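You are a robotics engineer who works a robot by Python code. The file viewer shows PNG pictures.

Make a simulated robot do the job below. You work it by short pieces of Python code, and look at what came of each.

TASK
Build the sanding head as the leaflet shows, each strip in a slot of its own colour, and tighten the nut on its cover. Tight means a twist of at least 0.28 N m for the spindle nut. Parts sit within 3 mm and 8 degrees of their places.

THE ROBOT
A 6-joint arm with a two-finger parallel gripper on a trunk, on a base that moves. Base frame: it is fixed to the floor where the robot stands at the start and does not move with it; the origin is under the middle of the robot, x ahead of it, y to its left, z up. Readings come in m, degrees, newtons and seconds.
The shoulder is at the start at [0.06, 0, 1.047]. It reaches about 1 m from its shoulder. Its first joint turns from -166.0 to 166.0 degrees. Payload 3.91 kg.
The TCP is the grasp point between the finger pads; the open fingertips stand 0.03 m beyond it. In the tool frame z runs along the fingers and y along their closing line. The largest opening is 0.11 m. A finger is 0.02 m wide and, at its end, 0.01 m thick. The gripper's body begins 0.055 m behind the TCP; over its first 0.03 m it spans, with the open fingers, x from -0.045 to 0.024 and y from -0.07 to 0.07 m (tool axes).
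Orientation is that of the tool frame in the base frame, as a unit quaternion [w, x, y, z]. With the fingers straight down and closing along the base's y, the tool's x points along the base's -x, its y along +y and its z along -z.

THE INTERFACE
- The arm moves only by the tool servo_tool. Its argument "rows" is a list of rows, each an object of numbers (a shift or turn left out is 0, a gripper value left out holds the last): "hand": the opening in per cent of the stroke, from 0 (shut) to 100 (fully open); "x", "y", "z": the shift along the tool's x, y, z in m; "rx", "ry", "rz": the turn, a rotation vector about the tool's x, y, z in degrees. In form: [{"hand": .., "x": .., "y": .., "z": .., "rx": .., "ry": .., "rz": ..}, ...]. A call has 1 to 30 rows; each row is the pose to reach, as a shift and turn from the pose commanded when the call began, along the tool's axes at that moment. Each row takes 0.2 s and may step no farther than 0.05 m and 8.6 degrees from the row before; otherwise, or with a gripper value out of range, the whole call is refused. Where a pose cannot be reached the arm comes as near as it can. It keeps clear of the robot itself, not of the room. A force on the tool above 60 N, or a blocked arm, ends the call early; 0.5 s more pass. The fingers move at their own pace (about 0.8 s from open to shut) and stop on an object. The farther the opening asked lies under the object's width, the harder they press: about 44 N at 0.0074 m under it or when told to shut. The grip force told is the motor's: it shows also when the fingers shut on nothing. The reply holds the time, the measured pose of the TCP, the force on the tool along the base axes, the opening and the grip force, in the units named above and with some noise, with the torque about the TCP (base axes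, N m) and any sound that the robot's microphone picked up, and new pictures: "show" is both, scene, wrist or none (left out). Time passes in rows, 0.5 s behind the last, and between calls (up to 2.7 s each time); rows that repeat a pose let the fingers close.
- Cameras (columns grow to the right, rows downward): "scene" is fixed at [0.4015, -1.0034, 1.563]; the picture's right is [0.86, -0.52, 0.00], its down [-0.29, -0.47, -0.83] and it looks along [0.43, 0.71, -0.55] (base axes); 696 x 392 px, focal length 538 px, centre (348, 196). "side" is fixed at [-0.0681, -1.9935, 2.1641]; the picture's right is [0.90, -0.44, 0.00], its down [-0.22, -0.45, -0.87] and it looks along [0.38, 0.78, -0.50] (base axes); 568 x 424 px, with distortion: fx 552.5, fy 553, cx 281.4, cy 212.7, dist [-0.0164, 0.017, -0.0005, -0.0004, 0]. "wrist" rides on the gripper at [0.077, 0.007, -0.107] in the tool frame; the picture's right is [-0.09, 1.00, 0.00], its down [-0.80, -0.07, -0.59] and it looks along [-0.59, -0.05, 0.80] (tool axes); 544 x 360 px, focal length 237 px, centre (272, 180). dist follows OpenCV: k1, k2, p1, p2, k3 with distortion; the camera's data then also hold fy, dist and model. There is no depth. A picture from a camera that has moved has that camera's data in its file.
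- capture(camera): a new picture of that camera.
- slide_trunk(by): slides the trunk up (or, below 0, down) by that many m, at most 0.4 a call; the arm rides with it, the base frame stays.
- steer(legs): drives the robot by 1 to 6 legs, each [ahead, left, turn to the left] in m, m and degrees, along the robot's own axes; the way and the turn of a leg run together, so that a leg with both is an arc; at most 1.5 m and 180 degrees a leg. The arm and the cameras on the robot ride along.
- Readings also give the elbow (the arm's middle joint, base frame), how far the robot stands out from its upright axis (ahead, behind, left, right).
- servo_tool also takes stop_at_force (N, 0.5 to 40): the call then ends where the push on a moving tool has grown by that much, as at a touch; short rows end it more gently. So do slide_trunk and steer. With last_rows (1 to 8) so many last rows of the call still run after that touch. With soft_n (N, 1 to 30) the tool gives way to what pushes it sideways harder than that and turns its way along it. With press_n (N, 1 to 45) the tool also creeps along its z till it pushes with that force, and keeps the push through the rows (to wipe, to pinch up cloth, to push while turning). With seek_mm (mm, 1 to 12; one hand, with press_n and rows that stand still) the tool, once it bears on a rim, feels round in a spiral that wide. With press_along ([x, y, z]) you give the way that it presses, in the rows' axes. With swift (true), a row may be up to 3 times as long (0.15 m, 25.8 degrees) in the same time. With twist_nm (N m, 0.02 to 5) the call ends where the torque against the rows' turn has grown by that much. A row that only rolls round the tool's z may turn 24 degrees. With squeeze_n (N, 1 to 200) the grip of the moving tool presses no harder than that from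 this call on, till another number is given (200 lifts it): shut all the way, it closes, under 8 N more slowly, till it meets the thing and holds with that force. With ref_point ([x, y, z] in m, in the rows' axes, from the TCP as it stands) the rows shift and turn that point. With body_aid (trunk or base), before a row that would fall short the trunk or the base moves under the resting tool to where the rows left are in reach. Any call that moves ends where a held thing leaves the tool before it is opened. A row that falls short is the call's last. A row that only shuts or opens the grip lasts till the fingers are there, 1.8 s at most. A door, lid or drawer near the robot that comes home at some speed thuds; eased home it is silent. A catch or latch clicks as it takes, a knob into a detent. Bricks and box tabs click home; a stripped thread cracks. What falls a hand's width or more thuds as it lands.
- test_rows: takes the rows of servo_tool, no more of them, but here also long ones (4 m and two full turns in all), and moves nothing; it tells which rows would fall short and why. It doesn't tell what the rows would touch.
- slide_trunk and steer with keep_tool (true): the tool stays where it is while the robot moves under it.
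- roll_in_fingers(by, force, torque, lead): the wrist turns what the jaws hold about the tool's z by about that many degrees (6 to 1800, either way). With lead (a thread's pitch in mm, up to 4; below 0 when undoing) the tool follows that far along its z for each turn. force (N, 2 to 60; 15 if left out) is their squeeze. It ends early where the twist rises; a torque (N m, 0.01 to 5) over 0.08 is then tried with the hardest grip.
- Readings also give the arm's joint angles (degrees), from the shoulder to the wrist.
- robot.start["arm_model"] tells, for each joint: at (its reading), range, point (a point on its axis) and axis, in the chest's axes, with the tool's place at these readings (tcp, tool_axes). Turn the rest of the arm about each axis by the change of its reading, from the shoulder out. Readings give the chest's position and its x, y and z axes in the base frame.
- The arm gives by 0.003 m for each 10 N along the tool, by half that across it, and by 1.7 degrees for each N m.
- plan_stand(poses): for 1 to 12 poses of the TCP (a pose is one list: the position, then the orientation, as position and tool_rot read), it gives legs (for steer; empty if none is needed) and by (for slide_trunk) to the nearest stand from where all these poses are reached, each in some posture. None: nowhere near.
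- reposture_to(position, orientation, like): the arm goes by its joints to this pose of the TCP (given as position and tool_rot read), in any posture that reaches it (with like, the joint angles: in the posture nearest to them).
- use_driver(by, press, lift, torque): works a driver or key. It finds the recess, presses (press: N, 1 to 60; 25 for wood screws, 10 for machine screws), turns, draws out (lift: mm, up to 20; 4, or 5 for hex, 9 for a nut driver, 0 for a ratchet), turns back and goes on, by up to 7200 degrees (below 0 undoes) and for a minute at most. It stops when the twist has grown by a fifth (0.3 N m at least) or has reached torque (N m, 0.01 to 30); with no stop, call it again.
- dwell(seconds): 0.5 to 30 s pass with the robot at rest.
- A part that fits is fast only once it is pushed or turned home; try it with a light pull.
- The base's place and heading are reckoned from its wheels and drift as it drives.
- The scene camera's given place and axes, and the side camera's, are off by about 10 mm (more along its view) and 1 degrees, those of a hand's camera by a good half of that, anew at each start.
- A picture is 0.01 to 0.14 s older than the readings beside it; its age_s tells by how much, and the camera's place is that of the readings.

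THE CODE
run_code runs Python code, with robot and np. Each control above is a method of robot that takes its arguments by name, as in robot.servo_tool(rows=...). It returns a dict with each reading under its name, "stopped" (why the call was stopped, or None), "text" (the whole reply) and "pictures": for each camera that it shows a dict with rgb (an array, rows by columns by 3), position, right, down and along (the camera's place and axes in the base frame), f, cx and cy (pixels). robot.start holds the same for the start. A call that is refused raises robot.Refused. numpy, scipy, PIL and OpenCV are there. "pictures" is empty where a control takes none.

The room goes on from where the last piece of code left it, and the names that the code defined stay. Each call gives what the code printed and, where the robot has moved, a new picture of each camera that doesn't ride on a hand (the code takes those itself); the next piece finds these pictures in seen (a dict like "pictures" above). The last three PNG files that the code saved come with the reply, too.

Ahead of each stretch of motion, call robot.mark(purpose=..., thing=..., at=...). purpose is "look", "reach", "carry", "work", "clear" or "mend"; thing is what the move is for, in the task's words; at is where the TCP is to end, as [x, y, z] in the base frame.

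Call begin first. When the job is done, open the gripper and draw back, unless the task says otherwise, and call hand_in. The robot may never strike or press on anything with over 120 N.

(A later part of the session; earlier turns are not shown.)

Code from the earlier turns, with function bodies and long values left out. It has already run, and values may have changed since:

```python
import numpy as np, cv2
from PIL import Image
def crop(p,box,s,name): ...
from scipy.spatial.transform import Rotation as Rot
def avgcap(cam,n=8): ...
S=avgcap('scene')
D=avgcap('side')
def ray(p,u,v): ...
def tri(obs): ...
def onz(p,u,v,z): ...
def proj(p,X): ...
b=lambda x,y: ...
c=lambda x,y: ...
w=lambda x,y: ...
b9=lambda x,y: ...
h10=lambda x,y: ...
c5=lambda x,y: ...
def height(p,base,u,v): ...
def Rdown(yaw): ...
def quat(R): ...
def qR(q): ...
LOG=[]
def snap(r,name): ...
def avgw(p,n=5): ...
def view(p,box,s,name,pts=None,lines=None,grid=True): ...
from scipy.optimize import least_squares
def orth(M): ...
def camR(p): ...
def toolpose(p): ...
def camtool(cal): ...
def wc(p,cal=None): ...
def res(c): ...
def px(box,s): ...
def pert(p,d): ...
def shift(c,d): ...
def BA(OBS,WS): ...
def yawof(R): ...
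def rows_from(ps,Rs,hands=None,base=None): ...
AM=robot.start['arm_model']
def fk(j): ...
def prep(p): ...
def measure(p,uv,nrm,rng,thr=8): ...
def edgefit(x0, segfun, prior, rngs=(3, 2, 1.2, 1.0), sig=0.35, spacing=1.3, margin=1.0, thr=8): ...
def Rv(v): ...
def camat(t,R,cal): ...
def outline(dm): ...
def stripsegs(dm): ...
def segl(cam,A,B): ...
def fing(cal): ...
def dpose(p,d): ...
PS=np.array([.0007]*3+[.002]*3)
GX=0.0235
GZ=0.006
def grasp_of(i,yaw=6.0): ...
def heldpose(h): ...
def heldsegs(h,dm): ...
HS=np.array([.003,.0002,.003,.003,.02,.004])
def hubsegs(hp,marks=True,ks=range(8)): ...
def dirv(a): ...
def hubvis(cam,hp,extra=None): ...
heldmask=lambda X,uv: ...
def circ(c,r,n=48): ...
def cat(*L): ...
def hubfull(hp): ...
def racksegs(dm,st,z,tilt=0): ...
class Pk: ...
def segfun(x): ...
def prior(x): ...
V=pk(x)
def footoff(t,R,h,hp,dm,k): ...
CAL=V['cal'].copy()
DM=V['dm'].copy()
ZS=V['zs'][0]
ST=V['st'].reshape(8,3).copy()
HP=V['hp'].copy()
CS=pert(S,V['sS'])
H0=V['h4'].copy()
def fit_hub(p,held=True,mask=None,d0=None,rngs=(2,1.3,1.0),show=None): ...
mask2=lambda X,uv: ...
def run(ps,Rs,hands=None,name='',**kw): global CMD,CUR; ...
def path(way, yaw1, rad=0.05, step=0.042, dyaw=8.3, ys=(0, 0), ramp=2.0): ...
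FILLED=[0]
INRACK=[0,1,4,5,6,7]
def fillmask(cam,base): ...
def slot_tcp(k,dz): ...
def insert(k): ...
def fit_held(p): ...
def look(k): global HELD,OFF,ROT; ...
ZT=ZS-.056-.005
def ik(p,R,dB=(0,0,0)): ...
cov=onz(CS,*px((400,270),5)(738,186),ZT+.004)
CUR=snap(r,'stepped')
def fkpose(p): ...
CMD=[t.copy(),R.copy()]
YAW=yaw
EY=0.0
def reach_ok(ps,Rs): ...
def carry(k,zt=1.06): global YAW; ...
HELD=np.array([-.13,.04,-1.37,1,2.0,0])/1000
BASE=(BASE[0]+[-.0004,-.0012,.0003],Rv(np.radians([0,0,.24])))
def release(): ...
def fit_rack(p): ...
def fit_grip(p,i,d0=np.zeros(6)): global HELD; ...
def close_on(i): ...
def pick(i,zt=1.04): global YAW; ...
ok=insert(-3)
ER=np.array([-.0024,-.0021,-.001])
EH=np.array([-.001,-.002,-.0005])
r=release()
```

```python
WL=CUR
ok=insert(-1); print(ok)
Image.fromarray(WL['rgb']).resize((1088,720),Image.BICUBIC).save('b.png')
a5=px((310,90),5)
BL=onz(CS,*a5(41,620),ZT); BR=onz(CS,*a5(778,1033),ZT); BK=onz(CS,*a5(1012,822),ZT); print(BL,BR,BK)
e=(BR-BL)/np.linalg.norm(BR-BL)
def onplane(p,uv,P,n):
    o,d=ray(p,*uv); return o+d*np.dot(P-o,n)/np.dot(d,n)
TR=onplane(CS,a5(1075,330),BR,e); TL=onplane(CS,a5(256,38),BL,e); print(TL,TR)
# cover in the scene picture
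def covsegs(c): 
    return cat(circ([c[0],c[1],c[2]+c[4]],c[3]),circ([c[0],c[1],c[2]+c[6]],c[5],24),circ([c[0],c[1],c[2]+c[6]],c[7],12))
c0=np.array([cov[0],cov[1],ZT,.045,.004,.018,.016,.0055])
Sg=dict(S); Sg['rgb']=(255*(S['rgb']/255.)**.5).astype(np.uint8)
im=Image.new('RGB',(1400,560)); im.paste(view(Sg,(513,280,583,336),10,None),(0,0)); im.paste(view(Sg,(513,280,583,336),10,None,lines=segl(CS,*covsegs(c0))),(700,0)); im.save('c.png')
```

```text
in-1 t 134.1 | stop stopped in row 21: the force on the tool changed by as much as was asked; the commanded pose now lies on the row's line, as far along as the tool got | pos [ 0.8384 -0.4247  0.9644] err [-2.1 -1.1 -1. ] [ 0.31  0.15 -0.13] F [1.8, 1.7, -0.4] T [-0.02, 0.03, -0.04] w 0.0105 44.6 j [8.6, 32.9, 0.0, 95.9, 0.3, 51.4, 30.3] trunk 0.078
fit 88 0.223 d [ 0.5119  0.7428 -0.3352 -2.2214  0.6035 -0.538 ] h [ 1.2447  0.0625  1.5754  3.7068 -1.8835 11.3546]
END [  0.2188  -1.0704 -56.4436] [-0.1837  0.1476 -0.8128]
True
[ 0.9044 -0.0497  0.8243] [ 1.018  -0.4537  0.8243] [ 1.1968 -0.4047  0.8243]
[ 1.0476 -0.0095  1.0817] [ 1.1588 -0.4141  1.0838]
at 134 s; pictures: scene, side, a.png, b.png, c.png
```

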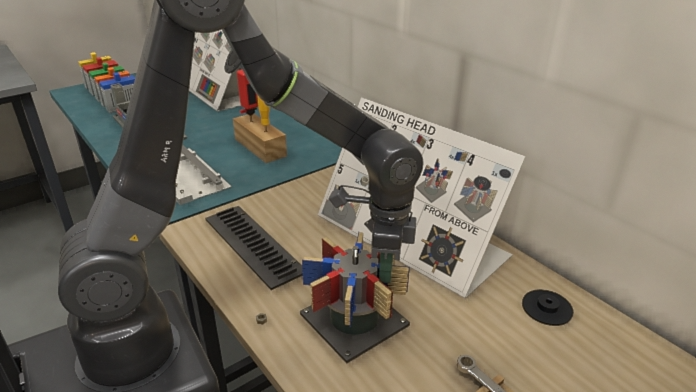

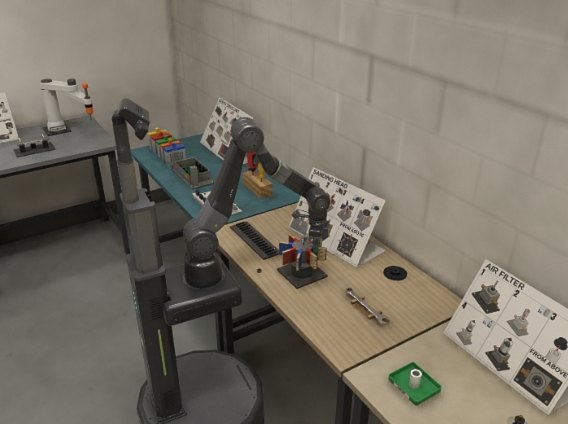

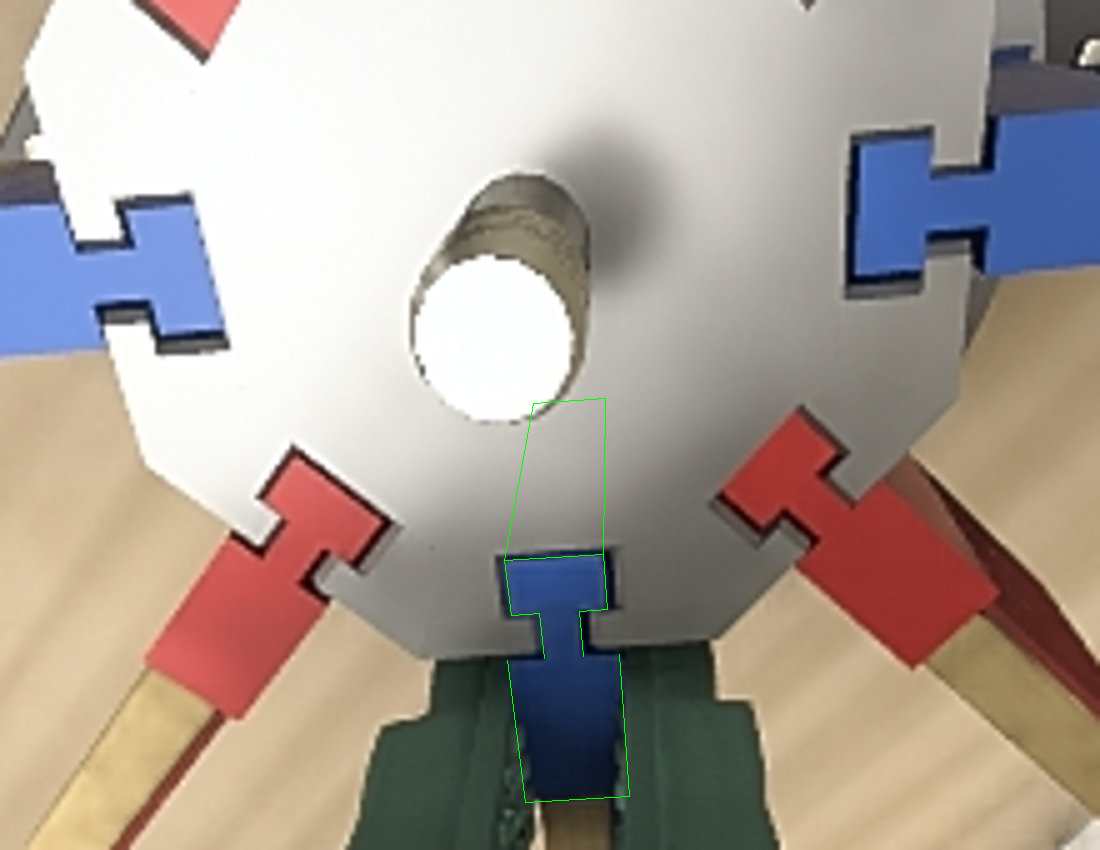

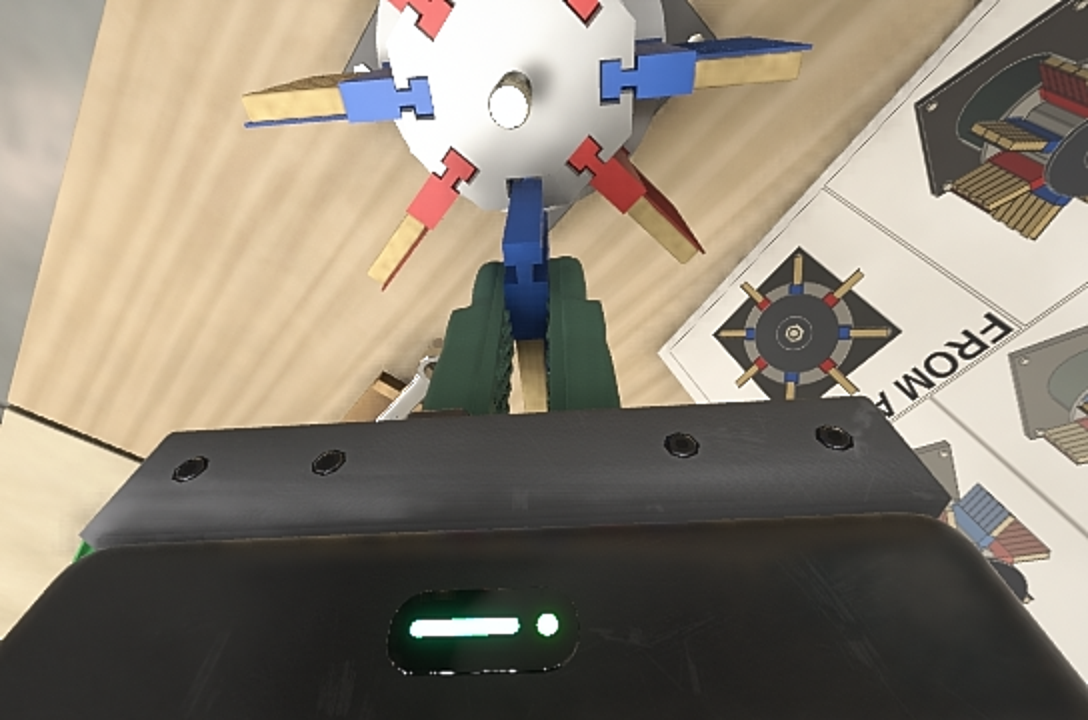

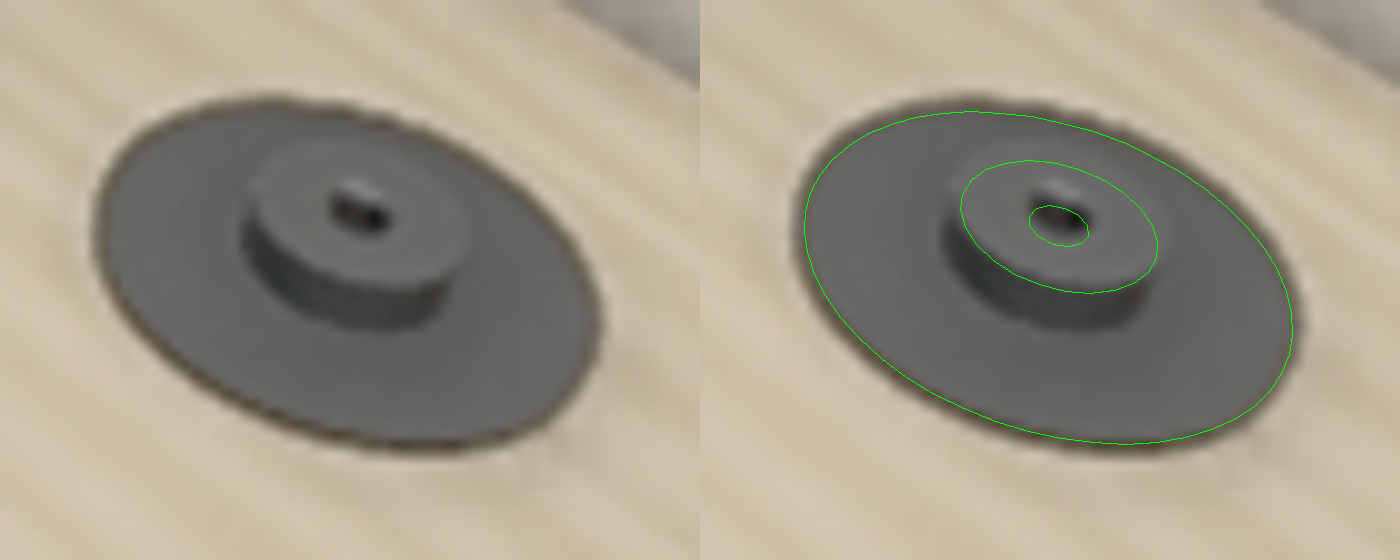

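```python
FILLED.append(-1)
def armpts(j,base=None):
    b=base or BASE
    pts={}
    a5_=np.array(AM['axis'][4]); p5=np.array(AM['point'][4]); w=np.array(AM['point'][5]); fe=p5+a5_*np.dot(w-p5,a5_)
    for name,t,top in [('sh',AM['point'][1],0),('el',AM['point'][3],1),('f0',p5,3),('f1',fe,4),('wr',w,4),('tcp',AM['tcp'],6)]:
        t=np.array(t)
        for i in range(top,-1,-1):
            ax=np.array(AM['axis'][i])
            if np.linalg.norm(ax)<.5: continue
            pt=np.array(AM['point'][i]); t=pt+Rv(ax/np.linalg.norm(ax)*np.radians(j[i]-AM['at'][i]))@(t-pt)
        pts[name]=b[0]+b[1]@t
    return pts
AP=armpts(CUR['r']['joint angles']); print(AP)
Sn=robot.capture(camera='scene')['pictures']['scene']; Dn=robot.capture(camera='side')['pictures']['side']
lat=(AP['f1']-AP['wr']); lat/=np.linalg.norm(lat)
L=[list(proj(CS,np.array(list(AP.values()))))]
view(Sn,(100,0,460,290),3.5,'a.png',lines=L,pts=proj(CS,[AP['f1']+lat*d+[0,0,.04] for d in (0,.02,.04,.06)]))
A0=armpts(robot.start['joint angles'],(np.array([0,0,1.047]),np.eye(3)))
view(D,(60,80,180,150),10,'b.png',lines=[list(proj(pert(D,np.zeros(6)),np.array(list(A0.values()))))])
def ik(p,R):
    def res(q):
        t,Q=fk([q[0],q[1],0,q[2],q[3],q[4],q[5]]); return np.r_[(BASE[0]+BASE[1]@t-p)*100,Rot.from_matrix(BASE[1]@Q@R.T).as_rotvec()*30]
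    s=least_squares(res,[0,40,80,0,60,-yawof(R)],bounds=([-170,-84,-14,-90,-115,-400],[170,118,170,90,115,400])); q=s.x; return [q[0],q[1],0,*q[2:]],s.cost
for z in (.036,.1,.15,.2):
    q,c_=ik(np.r_[cov[:2],ZT+z],Rdown(-15)); ap=armpts(q); print(z,np.round(q,1),c_,ap['el'],ap['f1'],'to leaflet edge plane',np.dot(ap['f1']-BR,e))
```

```text
{'sh': array([ 0.4126, -0.2973,  1.0459]), 'el': array([ 0.6019, -0.3254,  1.4342]), 'f0': array([ 0.6598, -0.3339,  1.3231]), 'f1': array([ 0.8486, -0.3615,  1.1697]), 'wr': array([ 0.8389, -0.4258,  1.1694]), 'tcp': array([ 0.8384, -0.4247,  0.9644])}
0.036 [15.5 79.9  0.  19.1 -0.1 81.1 -0.2] 2.232225102905978e-24 [ 0.8126 -0.4062  1.1707] [ 1.1482 -0.4975  1.0654] to leaflet edge plane 0.07741340907012287
0.1 [15.5 76.1  0.  16.8 -0.1 87.1 -0.2] 1.122249352815629e-21 [ 0.8038 -0.4038  1.1977] [ 1.1482 -0.4975  1.1294] to leaflet edge plane 0.07741239387026566
0.15 [15.5 74.3  0.  12.8 -0.1 92.9 -0.2] 3.583036781279232e-28 [ 0.7988 -0.4024  1.2108] [ 1.1482 -0.4975  1.1794] to leaflet edge plane 0.0774119209549783
0.2 [ 15.5  73.9   0.    5.6  -0.1 100.5  -0.2] 1.2786699873968147e-27 [ 0.7979 -0.4022  1.2132] [ 1.1482 -0.4975  1.2294] to leaflet edge plane 0.07741202648429195
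at 134 s; pictures: a.png, b.png
```

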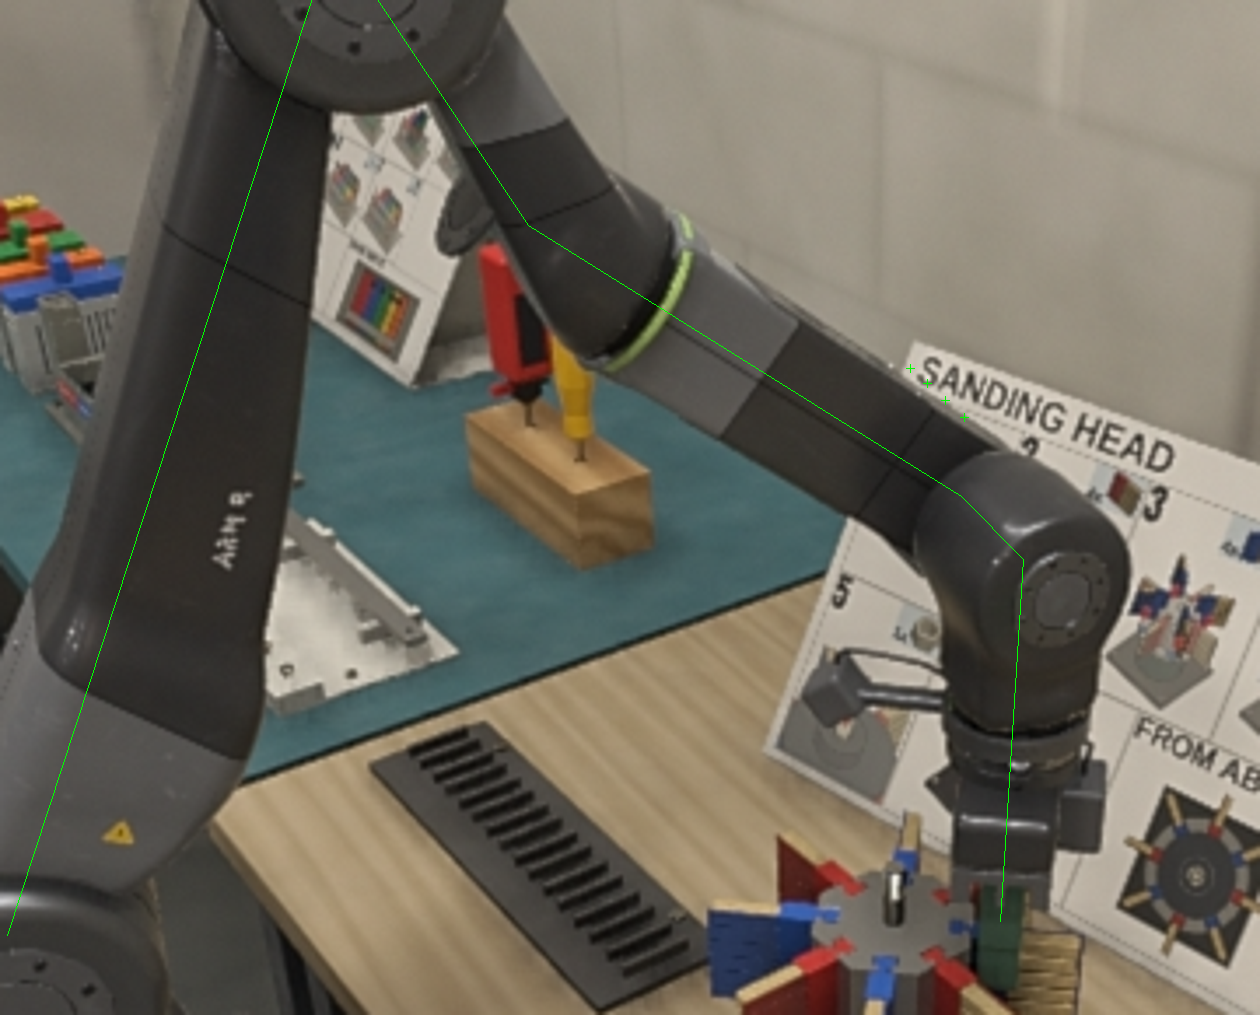

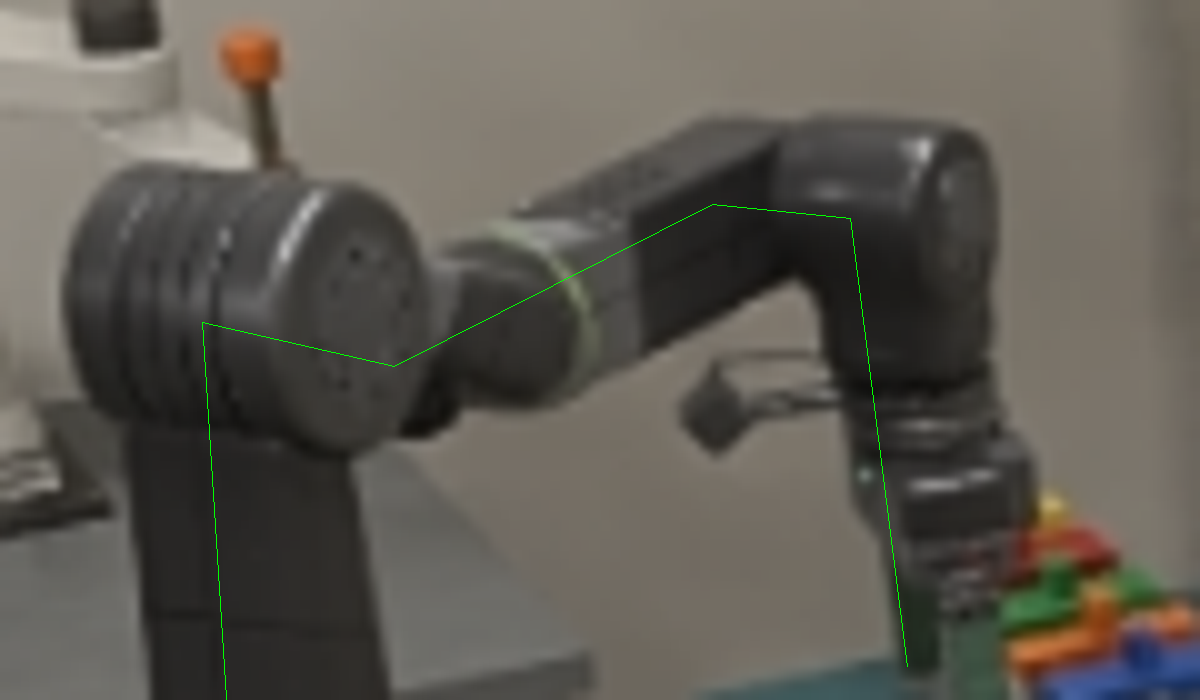

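```python
r=release(); assert r['gripper_width']>.02 and np.linalg.norm(r['mean force'])<3
tg=np.r_[cov[:2],ZT+.095]-EH
ps,Rs=path([np.r_[CMD[0][:2],1.035],[1.06,-.555,1.0],tg],-30,rad=[.03,.07],ys=(.06,.02),ramp=2.5)
reach_ok(ps,Rs)
hands=[None if (p[2]<1.015 and p[0]<.9) else 56 for p in ps]; print(np.c_[ps,[h or 0 for h in hands]])
robot.mark(purpose='reach',thing='cover',at=[float(cov[0]),float(cov[1]),float(ZT+.037)])
r=run(ps,Rs,hands,'precover'); YAW=-30
C1=CUR; avgw(C1,4)
def gam(p,g=.5):
    q={k:v for k,v in p.items() if k not in('_co','_id')}; q['rgb']=(255*(p['rgb']/255.)**g).astype(np.uint8); return q
c0=np.array([cov[0],cov[1],ZT,.047,.0045,.020,.018,.0065])
Image.fromarray(C1['rgb']).resize((1088,720),Image.BICUBIC).save('a.png')
view(gam(C1),(180,30,350,180),6,'b.png',lines=segl(camat(*fkpose(C1),CAL),*covsegs(c0)))
```

```text
open t 134.9 | stop None | pos [ 0.8382 -0.4244  0.9644] err [-2.3 -0.8 -1. ] [ 0.08 -0.33 -0.11] F [-0.5, 0.5, 0.0] T [0.0, -0.05, 0.02] w 0.0228 0.0 j [8.5, 32.7, 0.0, 96.3, 0.1, 50.7, 30.5] trunk 0.078
{'mean force': [0.88, 1.33, 1.03]}
[[ 0.8405 -0.4236  0.9733  0.    ]
 [ 0.8405 -0.4236  0.997   0.    ]
 [ 0.8514 -0.4301  1.0296 56.    ]
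 [ 0.8849 -0.4502  1.0279 56.    ]
 [ 0.9185 -0.4703  1.0226 56.    ]
 [ 0.9521 -0.4904  1.0172 56.    ]
 [ 0.9857 -0.5105  1.0118 56.    ]
 [ 1.0194 -0.53    1.0053 56.    ]
 [ 1.053  -0.5452  0.9915 56.    ]
 [ 1.0846 -0.5543  0.9697 56.    ]
 [ 1.1111 -0.5573  0.9433 56.    ]
 [ 1.1269 -0.558   0.9257 56.    ]
 [ 1.1322 -0.5582  0.9198 56.    ]]
precover t 138.0 | stop None | pos [ 1.1288 -0.5596  0.9205] err [-3.4 -1.4  0.7] [ 0.15 -0.04 -0.16] F [0.5, 0.2, 0.0] T [0.01, 0.02, -0.01] w 0.0618 0.1 j [15.5, 75.7, 0.0, 18.3, 0.1, 86.0, 14.9] trunk 0.078
at 138 s; pictures: scene, side, a.png, b.png
```

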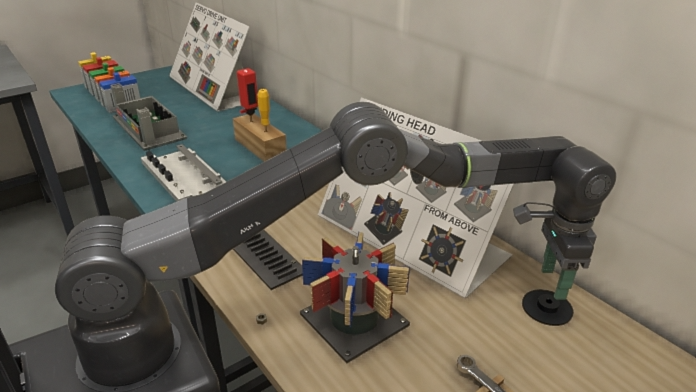

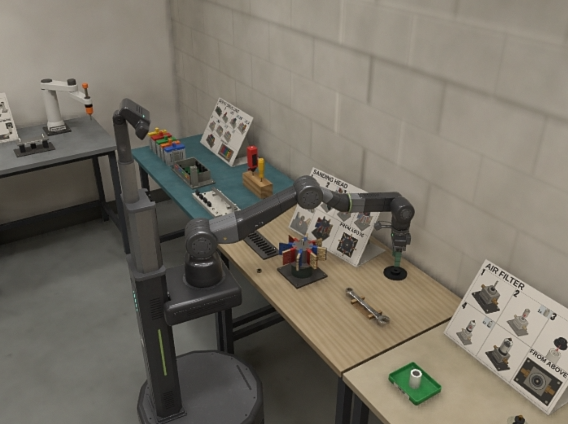

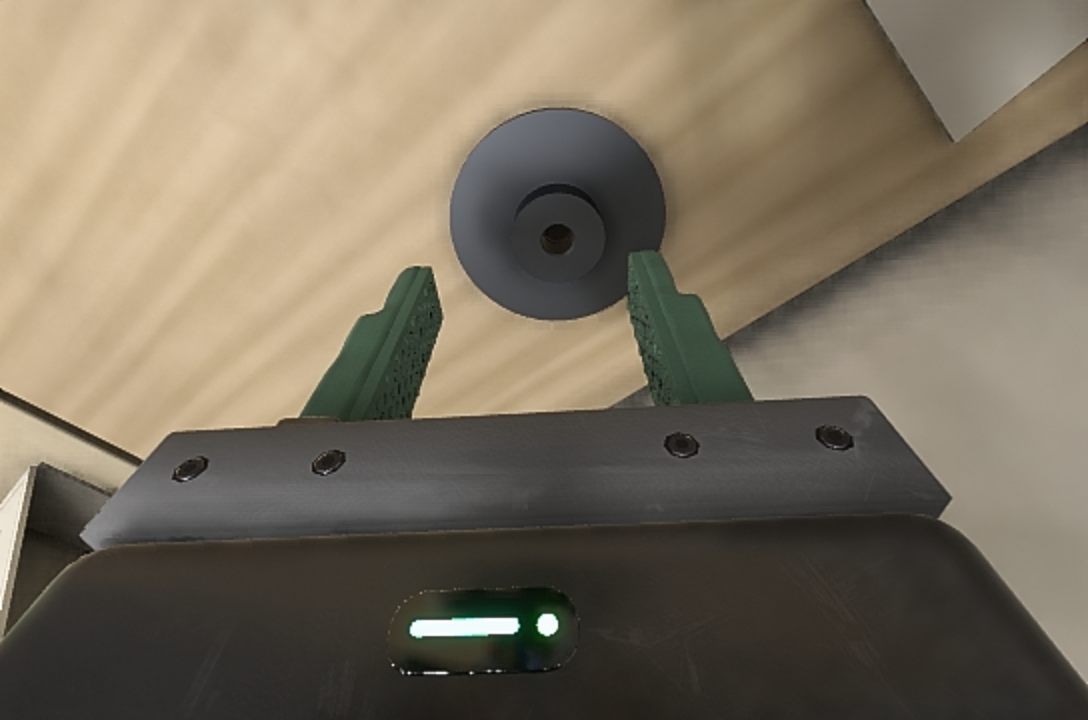

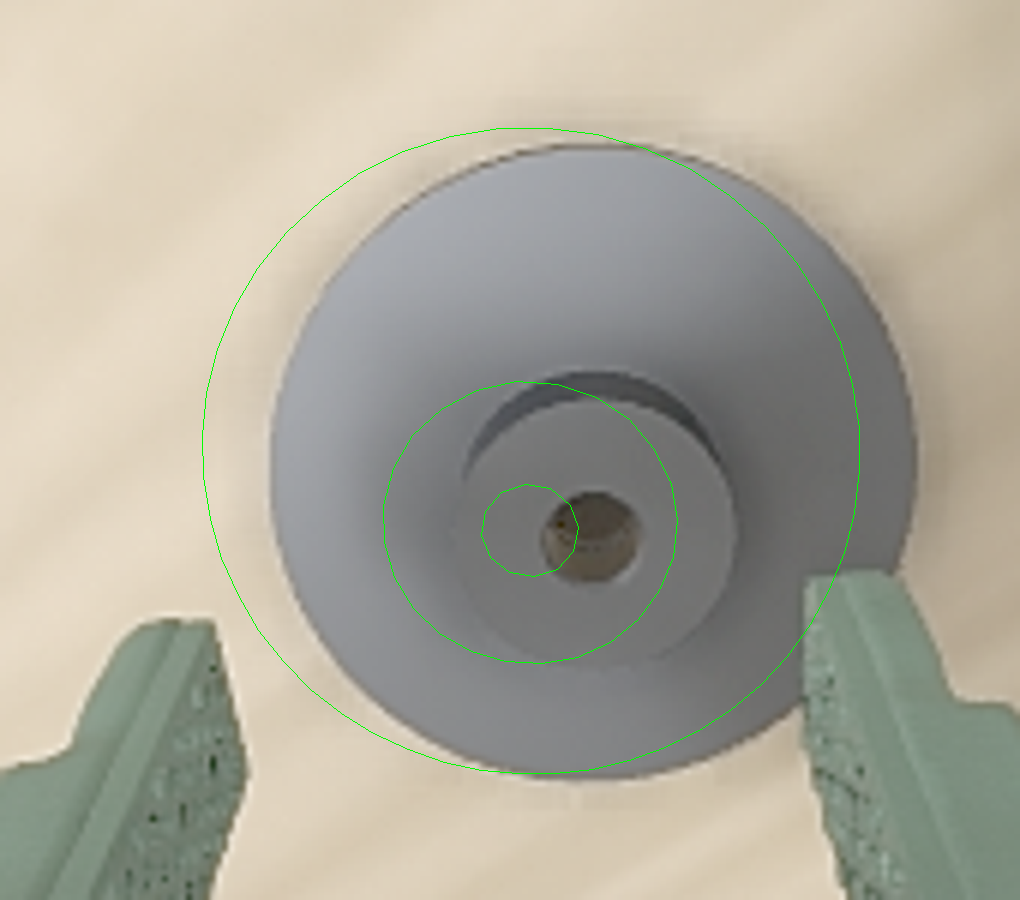

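```python
cC=camat(*fkpose(C1),CAL); C1g=gam(C1,.7); Sg=gam(S,.7)
Xc,er_=tri([(cC,*px((180,30),6)(591,538)),(CS,*px((513,280),10)(360,207))]); print(Xc,er_)
def arc(c,r,cam,half=65,n=12,far=False):
    a0=np.arctan2(cam['position'][1]-c[1],cam['position'][0]-c[0])+np.pi*far; a=a0+np.radians(np.linspace(-half,half,n+1)); Q=np.c_[c[0]+r*np.cos(a),c[1]+r*np.sin(a),np.full(n+1,c[2])]; return Q[:-1],Q[1:]
# c: x,y,z of disc top, R disc, r boss, h boss, r hole
def covsegs(c,cam): return cat(arc(c[:3],c[3],cam,110,30,True),arc(c[:3]-[0,0,.004],c[3],cam,60,18),circ(c[:3]+[0,0,c[5]],c[4],32),circ(c[:3]+[0,0,c[5]],c[6],12),arc(c[:3],c[4],cam))
c0=np.r_[Xc-[0,0,.013],.047,.02,.013,.0066]
def segfun(x):
    cs=pert(CS,np.r_[0,0,0,x[7:9],0]); cs['cx']+=.5; cs['cy']+=.5
    return [(C1g,cC,*covsegs(x,cC),None),(Sg,cs,*covsegs(x,cs),None)]
x,sd,info=edgefit(np.r_[c0,0,0],segfun,lambda x:np.r_[x[7:9]/.0015,(x[:7]-c0)/.01],rngs=(3,2,1.3,1),thr=4); print(info['n'],info['mad'],x*1000,sd*1000); COV=x[:7].copy()
view(C1g,(200,40,350,180),6,'b.png',lines=segl(*segfun(x)[0][1:4]))
view(Sg,(513,280,583,336),10,'a.png',lines=segl(*segfun(x)[1][1:4]))
```

```text
[ 1.1384 -0.5549  0.8375] [np.float64(1.4172461794700704e-05), np.float64(1.4172461794690338e-05)]
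389 0.1591621663897922 [1138.7168 -554.6822  825.7513   47.4705   19.8014   13.0802    7.3197
    2.0887    0.2685] [0.1894 0.1134 0.5631 0.1304 0.0638 0.1355 0.0818 0.3909 0.145 ]
at 138 s; pictures: b.png, a.png
```

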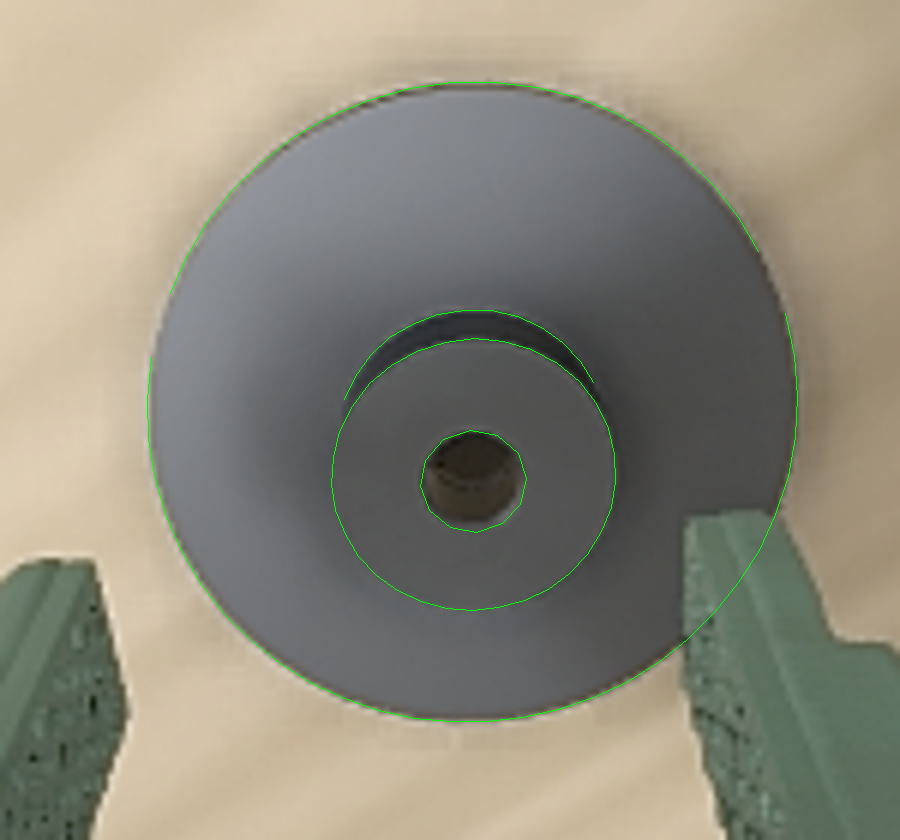

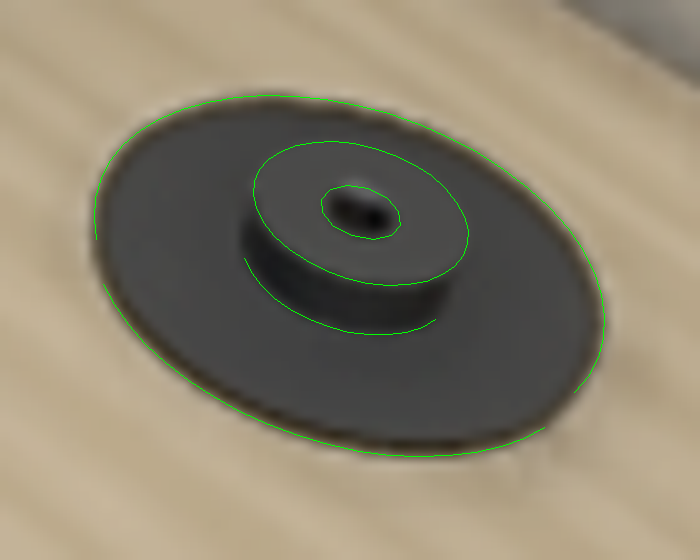

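```python
EC=fkpose(C1)[0]-CMD[0]
g=np.r_[COV[:2],.8595]; tg=g-EC
robot.mark(purpose='reach',thing='cover',at=g.tolist())
ps,Rs=path([tg+[0,0,.03],tg],-30,rad=.02,step=.022)
reach_ok(ps,Rs)
r=run(ps+[tg],Rs+[Rs[-1]],[None]*len(ps)+[0],'gripcover')
C2=CUR; avgw(C2,4); C2g=gam(C2,.7)
view(C2g,(170,40,370,210),5.5,'b.png',lines=segl(camat(*fkpose(C2),CAL),*covsegs(COV,camat(*fkpose(C2),CAL))))
```

```text
gripcover t 140.4 | stop None | pos [ 1.1395 -0.5551  0.8599] err [-2.6 -1.8  1.1] [ 0.22 -0.16 -0.18] F [0.1, 0.4, 0.9] T [0.12, 0.01, 0.01] w 0.038 44.3 j [15.0, 81.3, 0.0, 16.0, 0.2, 82.6, 15.4] trunk 0.078
at 140 s; pictures: scene, side, b.png
```

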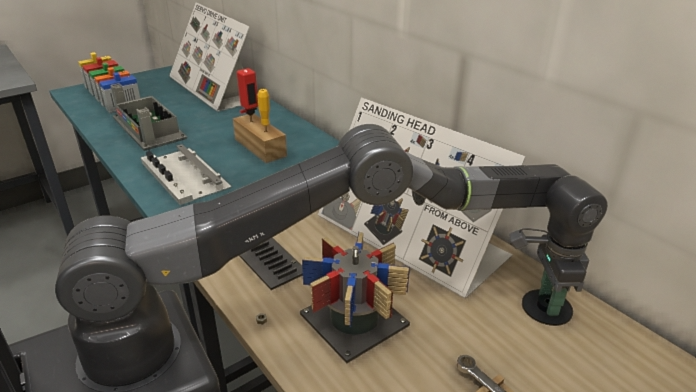

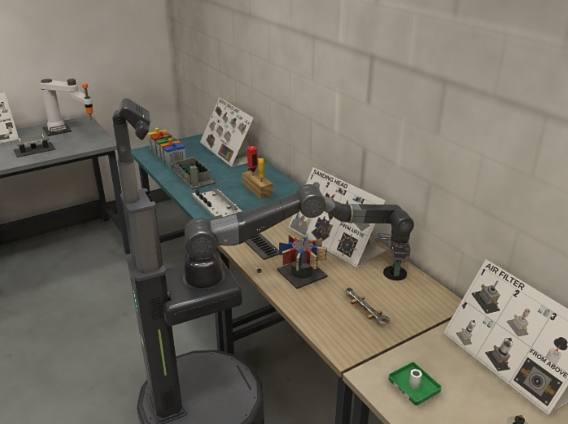

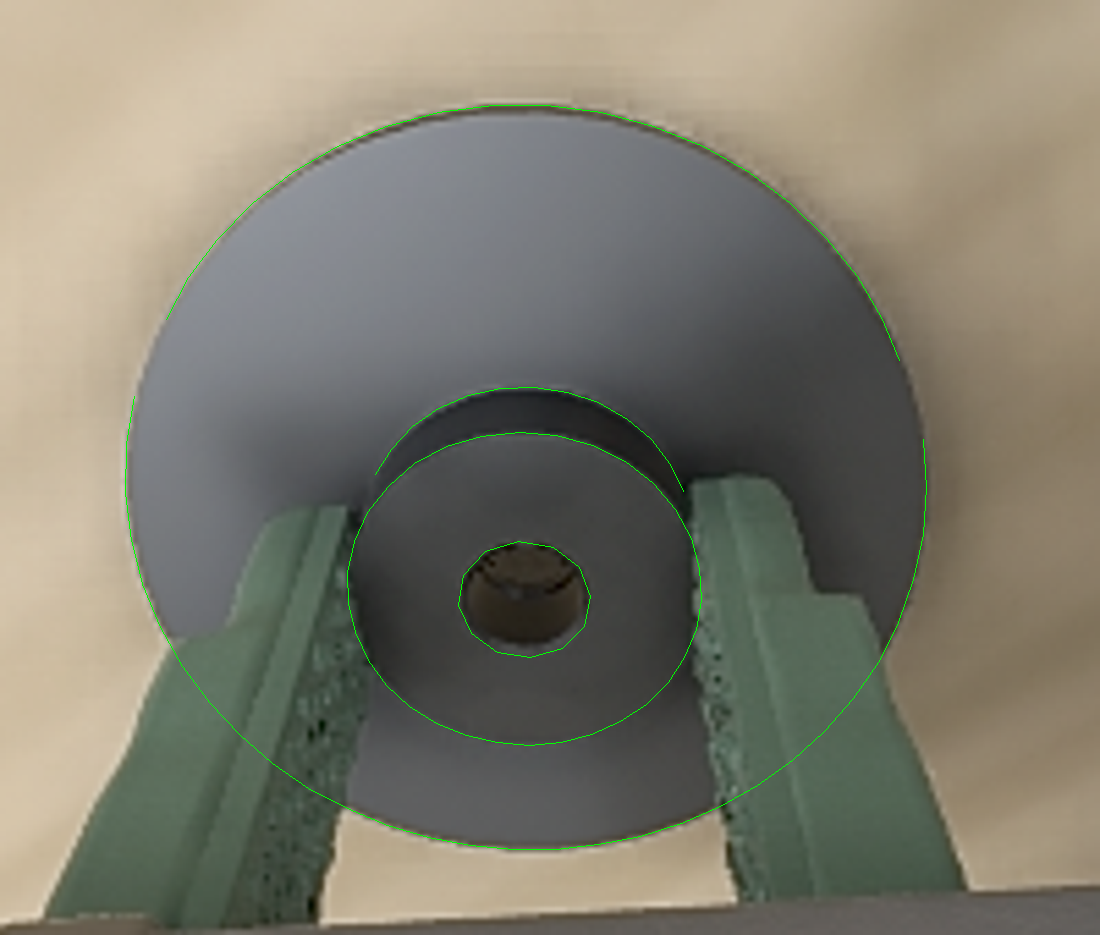

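```python
byname={p['name']:p for p in LOG}
PICS=[byname[n] for n in ('over2','over-2','over-4b','over1','over3','over-3','over-1','over-4','stepped')]
def spsegs(x,cam):
    return cat(arc(np.r_[x[:3]],x[3],cam,100,12,True),arc(np.r_[x[:2],HP[2]],x[4],cam,60,6))
x,sd,info=edgefit(np.r_[HP[:2],HP[2]+.033,.0056,.006],lambda x:[(p,camat(*p['pose'],CAL),*spsegs(x,camat(*p['pose'],CAL)),None) for p in PICS],lambda x:(x[:2]-HP[:2])/.002,rngs=(2,1.3,1))
print(info['n'],info['mad'],(x[:3]-HP[:3])*1000,x[3:]*1000,sd*1000); SP=x.copy()
# the cover in the hand
def chsegs(h):
    c=np.r_[h[:3],COV[3:]]; ct_=camat(np.zeros(3),Rdown(0),CAL); A,B=covsegs(c,ct_); R=Rv([h[3],h[4],0]); return ct_,(A-h[:3])@R.T+h[:3],(B-h[:3])@R.T+h[:3]
fvis=lambda X,uv:~((uv[:,1]>124)&(((uv[:,0]>180)&(uv[:,0]<238))|((uv[:,0]>293)&(uv[:,0]<345))))
t,R=fkpose(C2); h0=np.r_[Rdown(0)@R.T@(COV[:3]-t),0,0]
HC,sd,info=edgefit(h0,lambda h:[(C2g,*chsegs(h),fvis)],lambda h:(h-h0)/[.002,.002,.002,.005,.005],rngs=(2,1.3,1),thr=4); print(info['n'],info['mad'],h0*1000,HC*1000,sd*1000)
EH=np.array([-.001,-.0015,-.0005])
Rz=Rv(np.radians([0,0,-30]))
g=np.r_[HP[:2],SP[2]+.008+.004]-Rz@HC[:3]; tg=g-EH; print(g)
ps,Rs=path([CMD[0]+[-.005,-.005,.10],[.92,-.49,tg[2]+.03],tg+[0,0,.025],tg],-30,rad=[.06,.06,.018],ramp=2.5)
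reach_ok(ps,Rs); print(np.array(ps))
robot.mark(purpose='carry',thing='cover',at=(g-[0,0,.041]).tolist())
r=run(ps,Rs,None,'overspindle')
C3=CUR; avgw(C3,4); C3g=gam(C3,.7)
view(C3g,(90,0,450,200),3.5,'b.png',lines=segl(*chsegs(HC))+segl(camat(*fkpose(C3),CAL),*hubfull(HP)))
```

```text
163 0.2153352415268603 [-0.0454 -0.0138 33.9597] [5.0494 5.7911] [0.0269 0.0266 0.4065 0.0521 0.0293]
309 0.14970117173434613 [ -0.9296  -0.1835 -34.1486   0.       0.    ] [ -0.9787  -0.059  -33.9886  -5.2561  -2.6876] [0.0267 0.0254 0.0695 2.1907 1.2801]
[ 0.7986 -0.3901  1.0376]
[[ 1.1417 -0.5537  0.867 ]
 [ 1.1405 -0.555   0.8916]
 [ 1.1345 -0.5555  0.93  ]
 [ 1.1137 -0.5505  0.9645]
 [ 1.081  -0.5407  0.987 ]
 [ 1.0457 -0.5295  1.0048]
 [ 1.0104 -0.5184  1.0226]
 [ 0.975  -0.5073  1.0404]
 [ 0.9395 -0.4937  1.0557]
 [ 0.9046 -0.4741  1.0645]
 [ 0.8719 -0.4494  1.0661]
 [ 0.8405 -0.423   1.0648]
 [ 0.8106 -0.3979  1.0633]
 [ 0.7997 -0.3886  1.0463]
 [ 0.7996 -0.3886  1.0381]]
overspindle t 143.8 | stop None | pos [ 0.7975 -0.3888  1.0367] err [-2.1 -0.2 -1.4] [ 0.14 -0.02 -0.1 ] F [-0.2, -0.3, -1.9] T [-0.01, -0.01, -0.01] w 0.038 44.3 j [4.2, 20.6, 0.0, 99.6, 0.1, 59.8, 26.1] trunk 0.078
at 144 s; pictures: scene, side, b.png
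```

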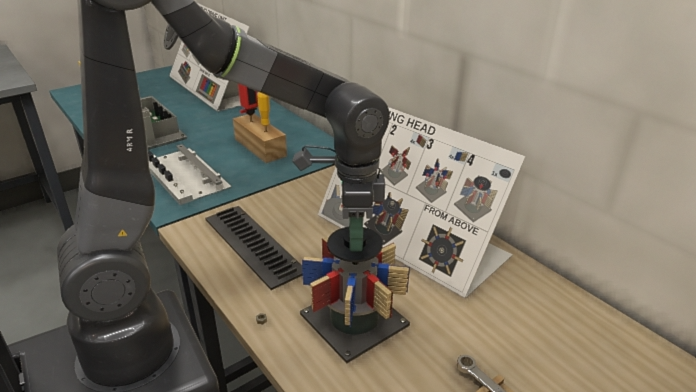

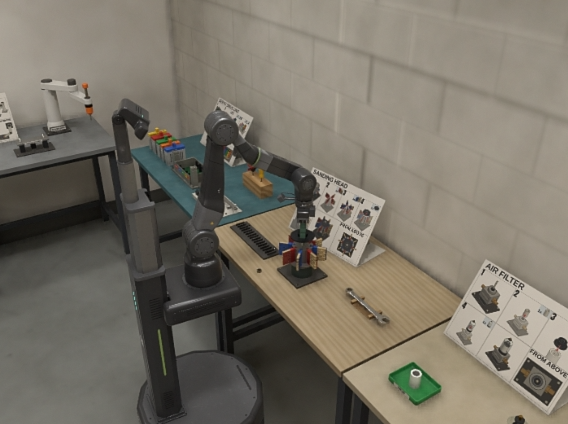

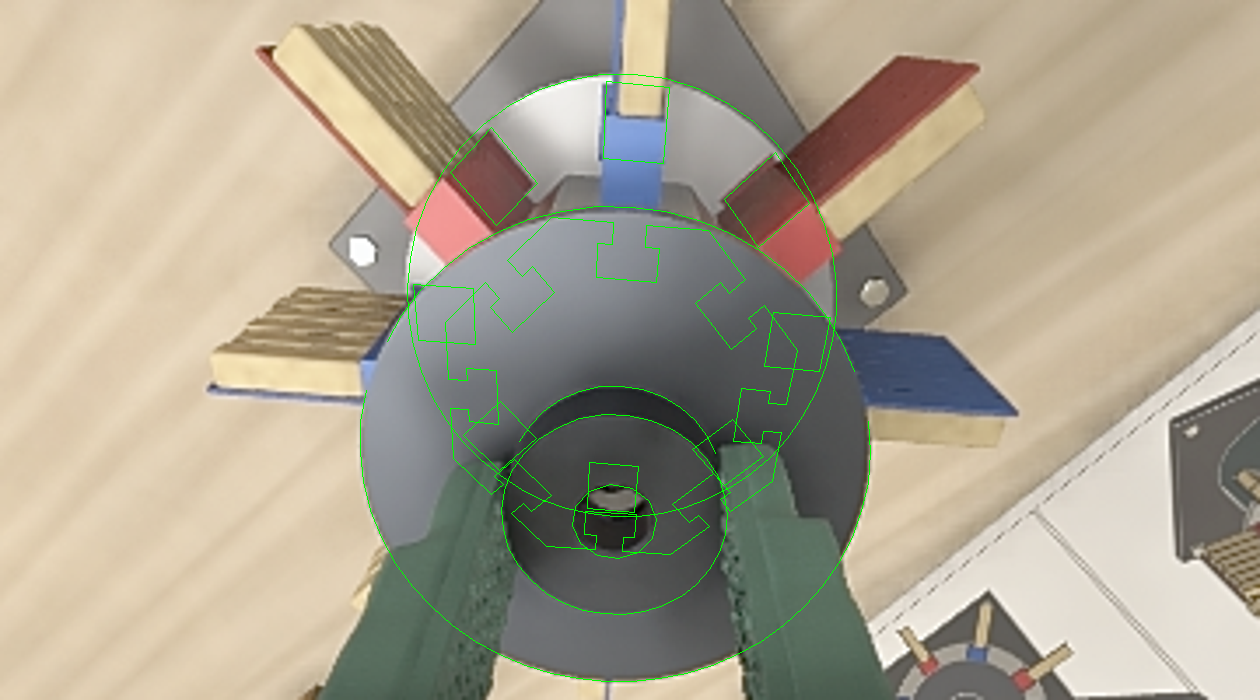

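```python
def platesegs(q):
    a=HP[3]+np.pi/4+np.arange(4)*np.pi/2; A=np.c_[HP[0]+q[0]*2**.5*np.cos(a),HP[1]+q[0]*2**.5*np.sin(a),np.full(4,q[1])]; return A,np.roll(A,-1,0)
def occl(cam,filled):
    def m(X,uv):
        o=np.array(cam['position']); ok=uv[:,1]<122
        zf=HP[2]-HP[9]; Q=X+(o-X)*((zf-X[:,2])/(o[2]-X[:,2]))[:,None]
        ok&=~((X[:,2]<zf-.01)&(np.linalg.norm(Q[:,:2]-HP[:2],axis=1)<HP[13]+.002))
        for z in np.linspace(zf+.004,HP[2],12):
            Q=X+(o-X)*((z-X[:,2])/(o[2]-X[:,2]))[:,None]-HP[:3]; low=X[:,2]<HP[2]-.01
            ok&=~(low&(np.linalg.norm(Q[:,:2],axis=1)<.044))
            for k in filled:
                q=Q@Rv([0,0,HP[3]+k*np.pi/4]); ok&=~(low&(q[:,0]>.025)&(q[:,0]<.1)&(np.abs(q[:,1])<.0085))
        return ok
    return m
PL,sd,info=edgefit([.074,.828],lambda q:[(p,camat(*p['pose'],CAL),*platesegs(q),occl(camat(*p['pose'],CAL),range(8))) for p in PICS]+[(S,CS,*platesegs(q),None)],lambda q:np.zeros(1),rngs=(2,1.3,1)); print(info['n'],info['mad'],PL,sd)
def hubstrips():
    A,B=stripsegs(DM); A,B=A[[5,6,7]],B[[5,6,7]]; out=[]
    for k in range(8):
        Rk=Rv([0,0,HP[3]+k*np.pi/4]); t=HP[:3]+Rk[:,0]*((HP[5]+HP[6])/2-DM[0]/2)-[0,0,.0003]; out.append((A@Rk.T+t,B@Rk.T+t))
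    return cat(*out)
REF=cat(platesegs(PL),circ([HP[0],HP[1],HP[2]-HP[9]],HP[13]),hubstrips())
HC,sd,info=edgefit(HC,lambda h:[(C3g,*chsegs(h),fvis)],lambda h:(h-HC)/[.001,.001,.001,.01,.01],rngs=(1.3,1),thr=4); print(info['n'],info['mad'],HC*1000)
ct0=camat(np.zeros(3),Rdown(0),CAL); poly=proj(ct0,circ(HC[:3],COV[3]+.002)[0]).astype(np.float32)
c3=camat(*fkpose(C3),CAL); oc=occl(c3,range(8))
vis=lambda X,uv:oc(X,uv)&np.array([cv2.pointPolygonTest(poly,(float(a),float(b_)),False)<0 for a,b_ in uv])
d,sd,info=edgefit(np.array([.0006,.001,0,0,0,0]),lambda d:[(C3,camat(*dpose(C3,d),CAL),*REF,vis)],lambda d:d/[.002,.002,.0006,.0015,.0015,.003],rngs=(2.5,1.5,1)); print(info['n'],info['mad'],d*1000,sd*1000)
t,R=dpose(C3,d); cc=t+R@Rdown(0).T@(HC[:3]-[0,0,.004]); OFFC=cc-SP[:3]; print('cover bottom - spindle top',OFFC*1000)
view(C3g,(130,0,400,140),5,'b.png',lines=segl(camat(t,R,CAL),*REF))
```

```text
605 0.14881510367715353 [0.0748 0.8267] [0.     0.0001]
303 0.25957644958164405 [ -0.9675  -0.1014 -34.0349  -8.0584  -1.606 ]
263 0.15659416542201646 [ 0.4378  0.9774  0.2382  0.3689 -0.0649 -1.4691] [0.0804 0.0944 0.1794 0.5593 0.5167 0.7447]
cover bottom - spindle top [-0.5904  2.3391  7.2962]
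at 144 s; pictures: b.png
```

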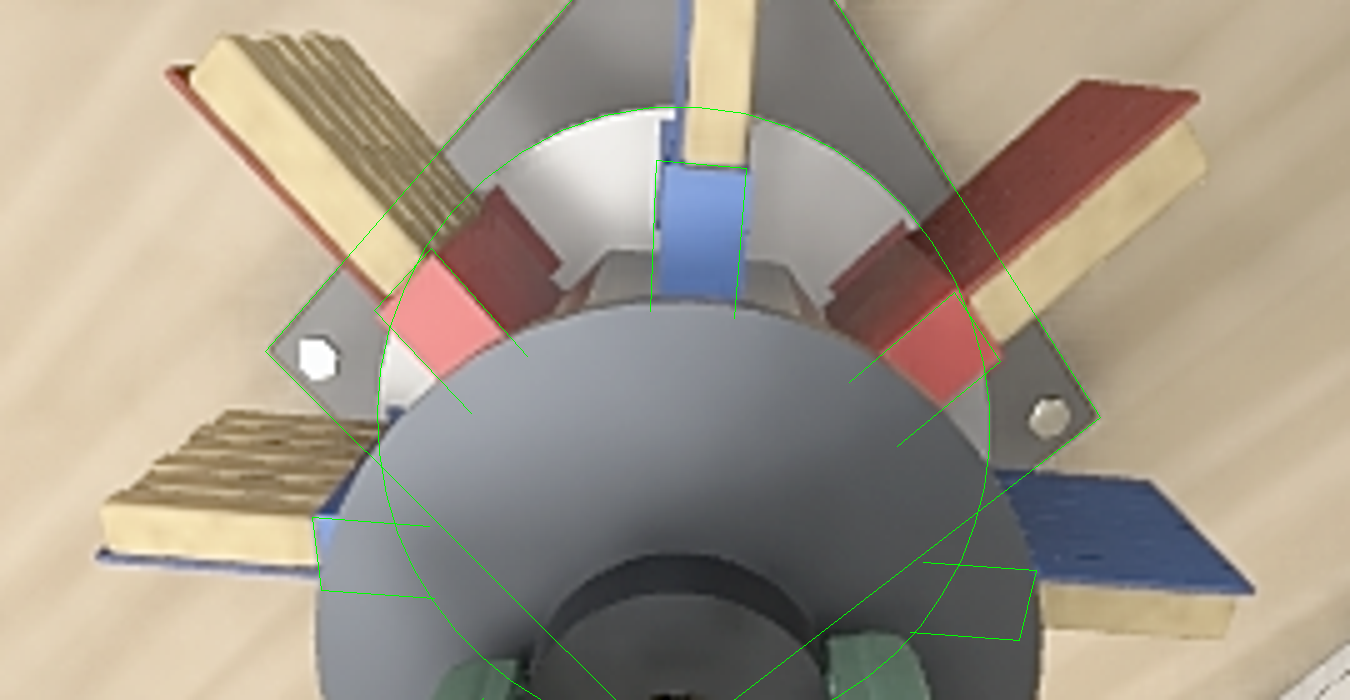

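```python
cor=-np.r_[OFFC[:2],0]; p0=CMD[0].copy(); h=OFFC[2]
zs=[.0015,.003,.005,.007,.009,.011,.014]+list(.014+np.arange(1,6)*.0046)+[.039,.0405,.042,.0435,.045,.0465,.048]
ps=[p0+cor*min(1,.7+.3*i)+[0,0,-z] for i,z in enumerate(zs)]
r=run(ps,[CMD[1]]*len(ps),None,'coverdown',stop_at_force=6)
C4=CUR; avgw(C4,4); C4g=gam(C4,.7)
t,R=dpose(C4,d); print('cover bottom - hub top',(t+R@Rdown(0).T@(HC[:3]-[0,0,.004])-HP[:3])*1000)
view(C4g,(130,20,400,200),4.5,'b.png',lines=segl(*chsegs(HC)))
Sn=avgcap('scene',3); view(Sn,(295,200,420,330),8,'a.png')
```

```text
coverdown t 147.1 | stop stopped in row 14: the force on the tool changed by as much as was asked; the commanded pose now lies on the row's line, as far along as the tool got | pos [ 0.7978 -0.3919  1.0008] err [-2.4 -1.  -1. ] [ 0.19 -0.23 -0.17] F [1.3, 3.5, -1.7] T [0.06, -0.02, 0.0] w 0.038 44.1 j [4.7, 24.1, 0.0, 102.1, 0.2, 53.6, 25.6] trunk 0.078
cover bottom - hub top [-0.2019 -0.7746  5.346 ]
at 147 s; pictures: scene, side, b.png, a.png
```

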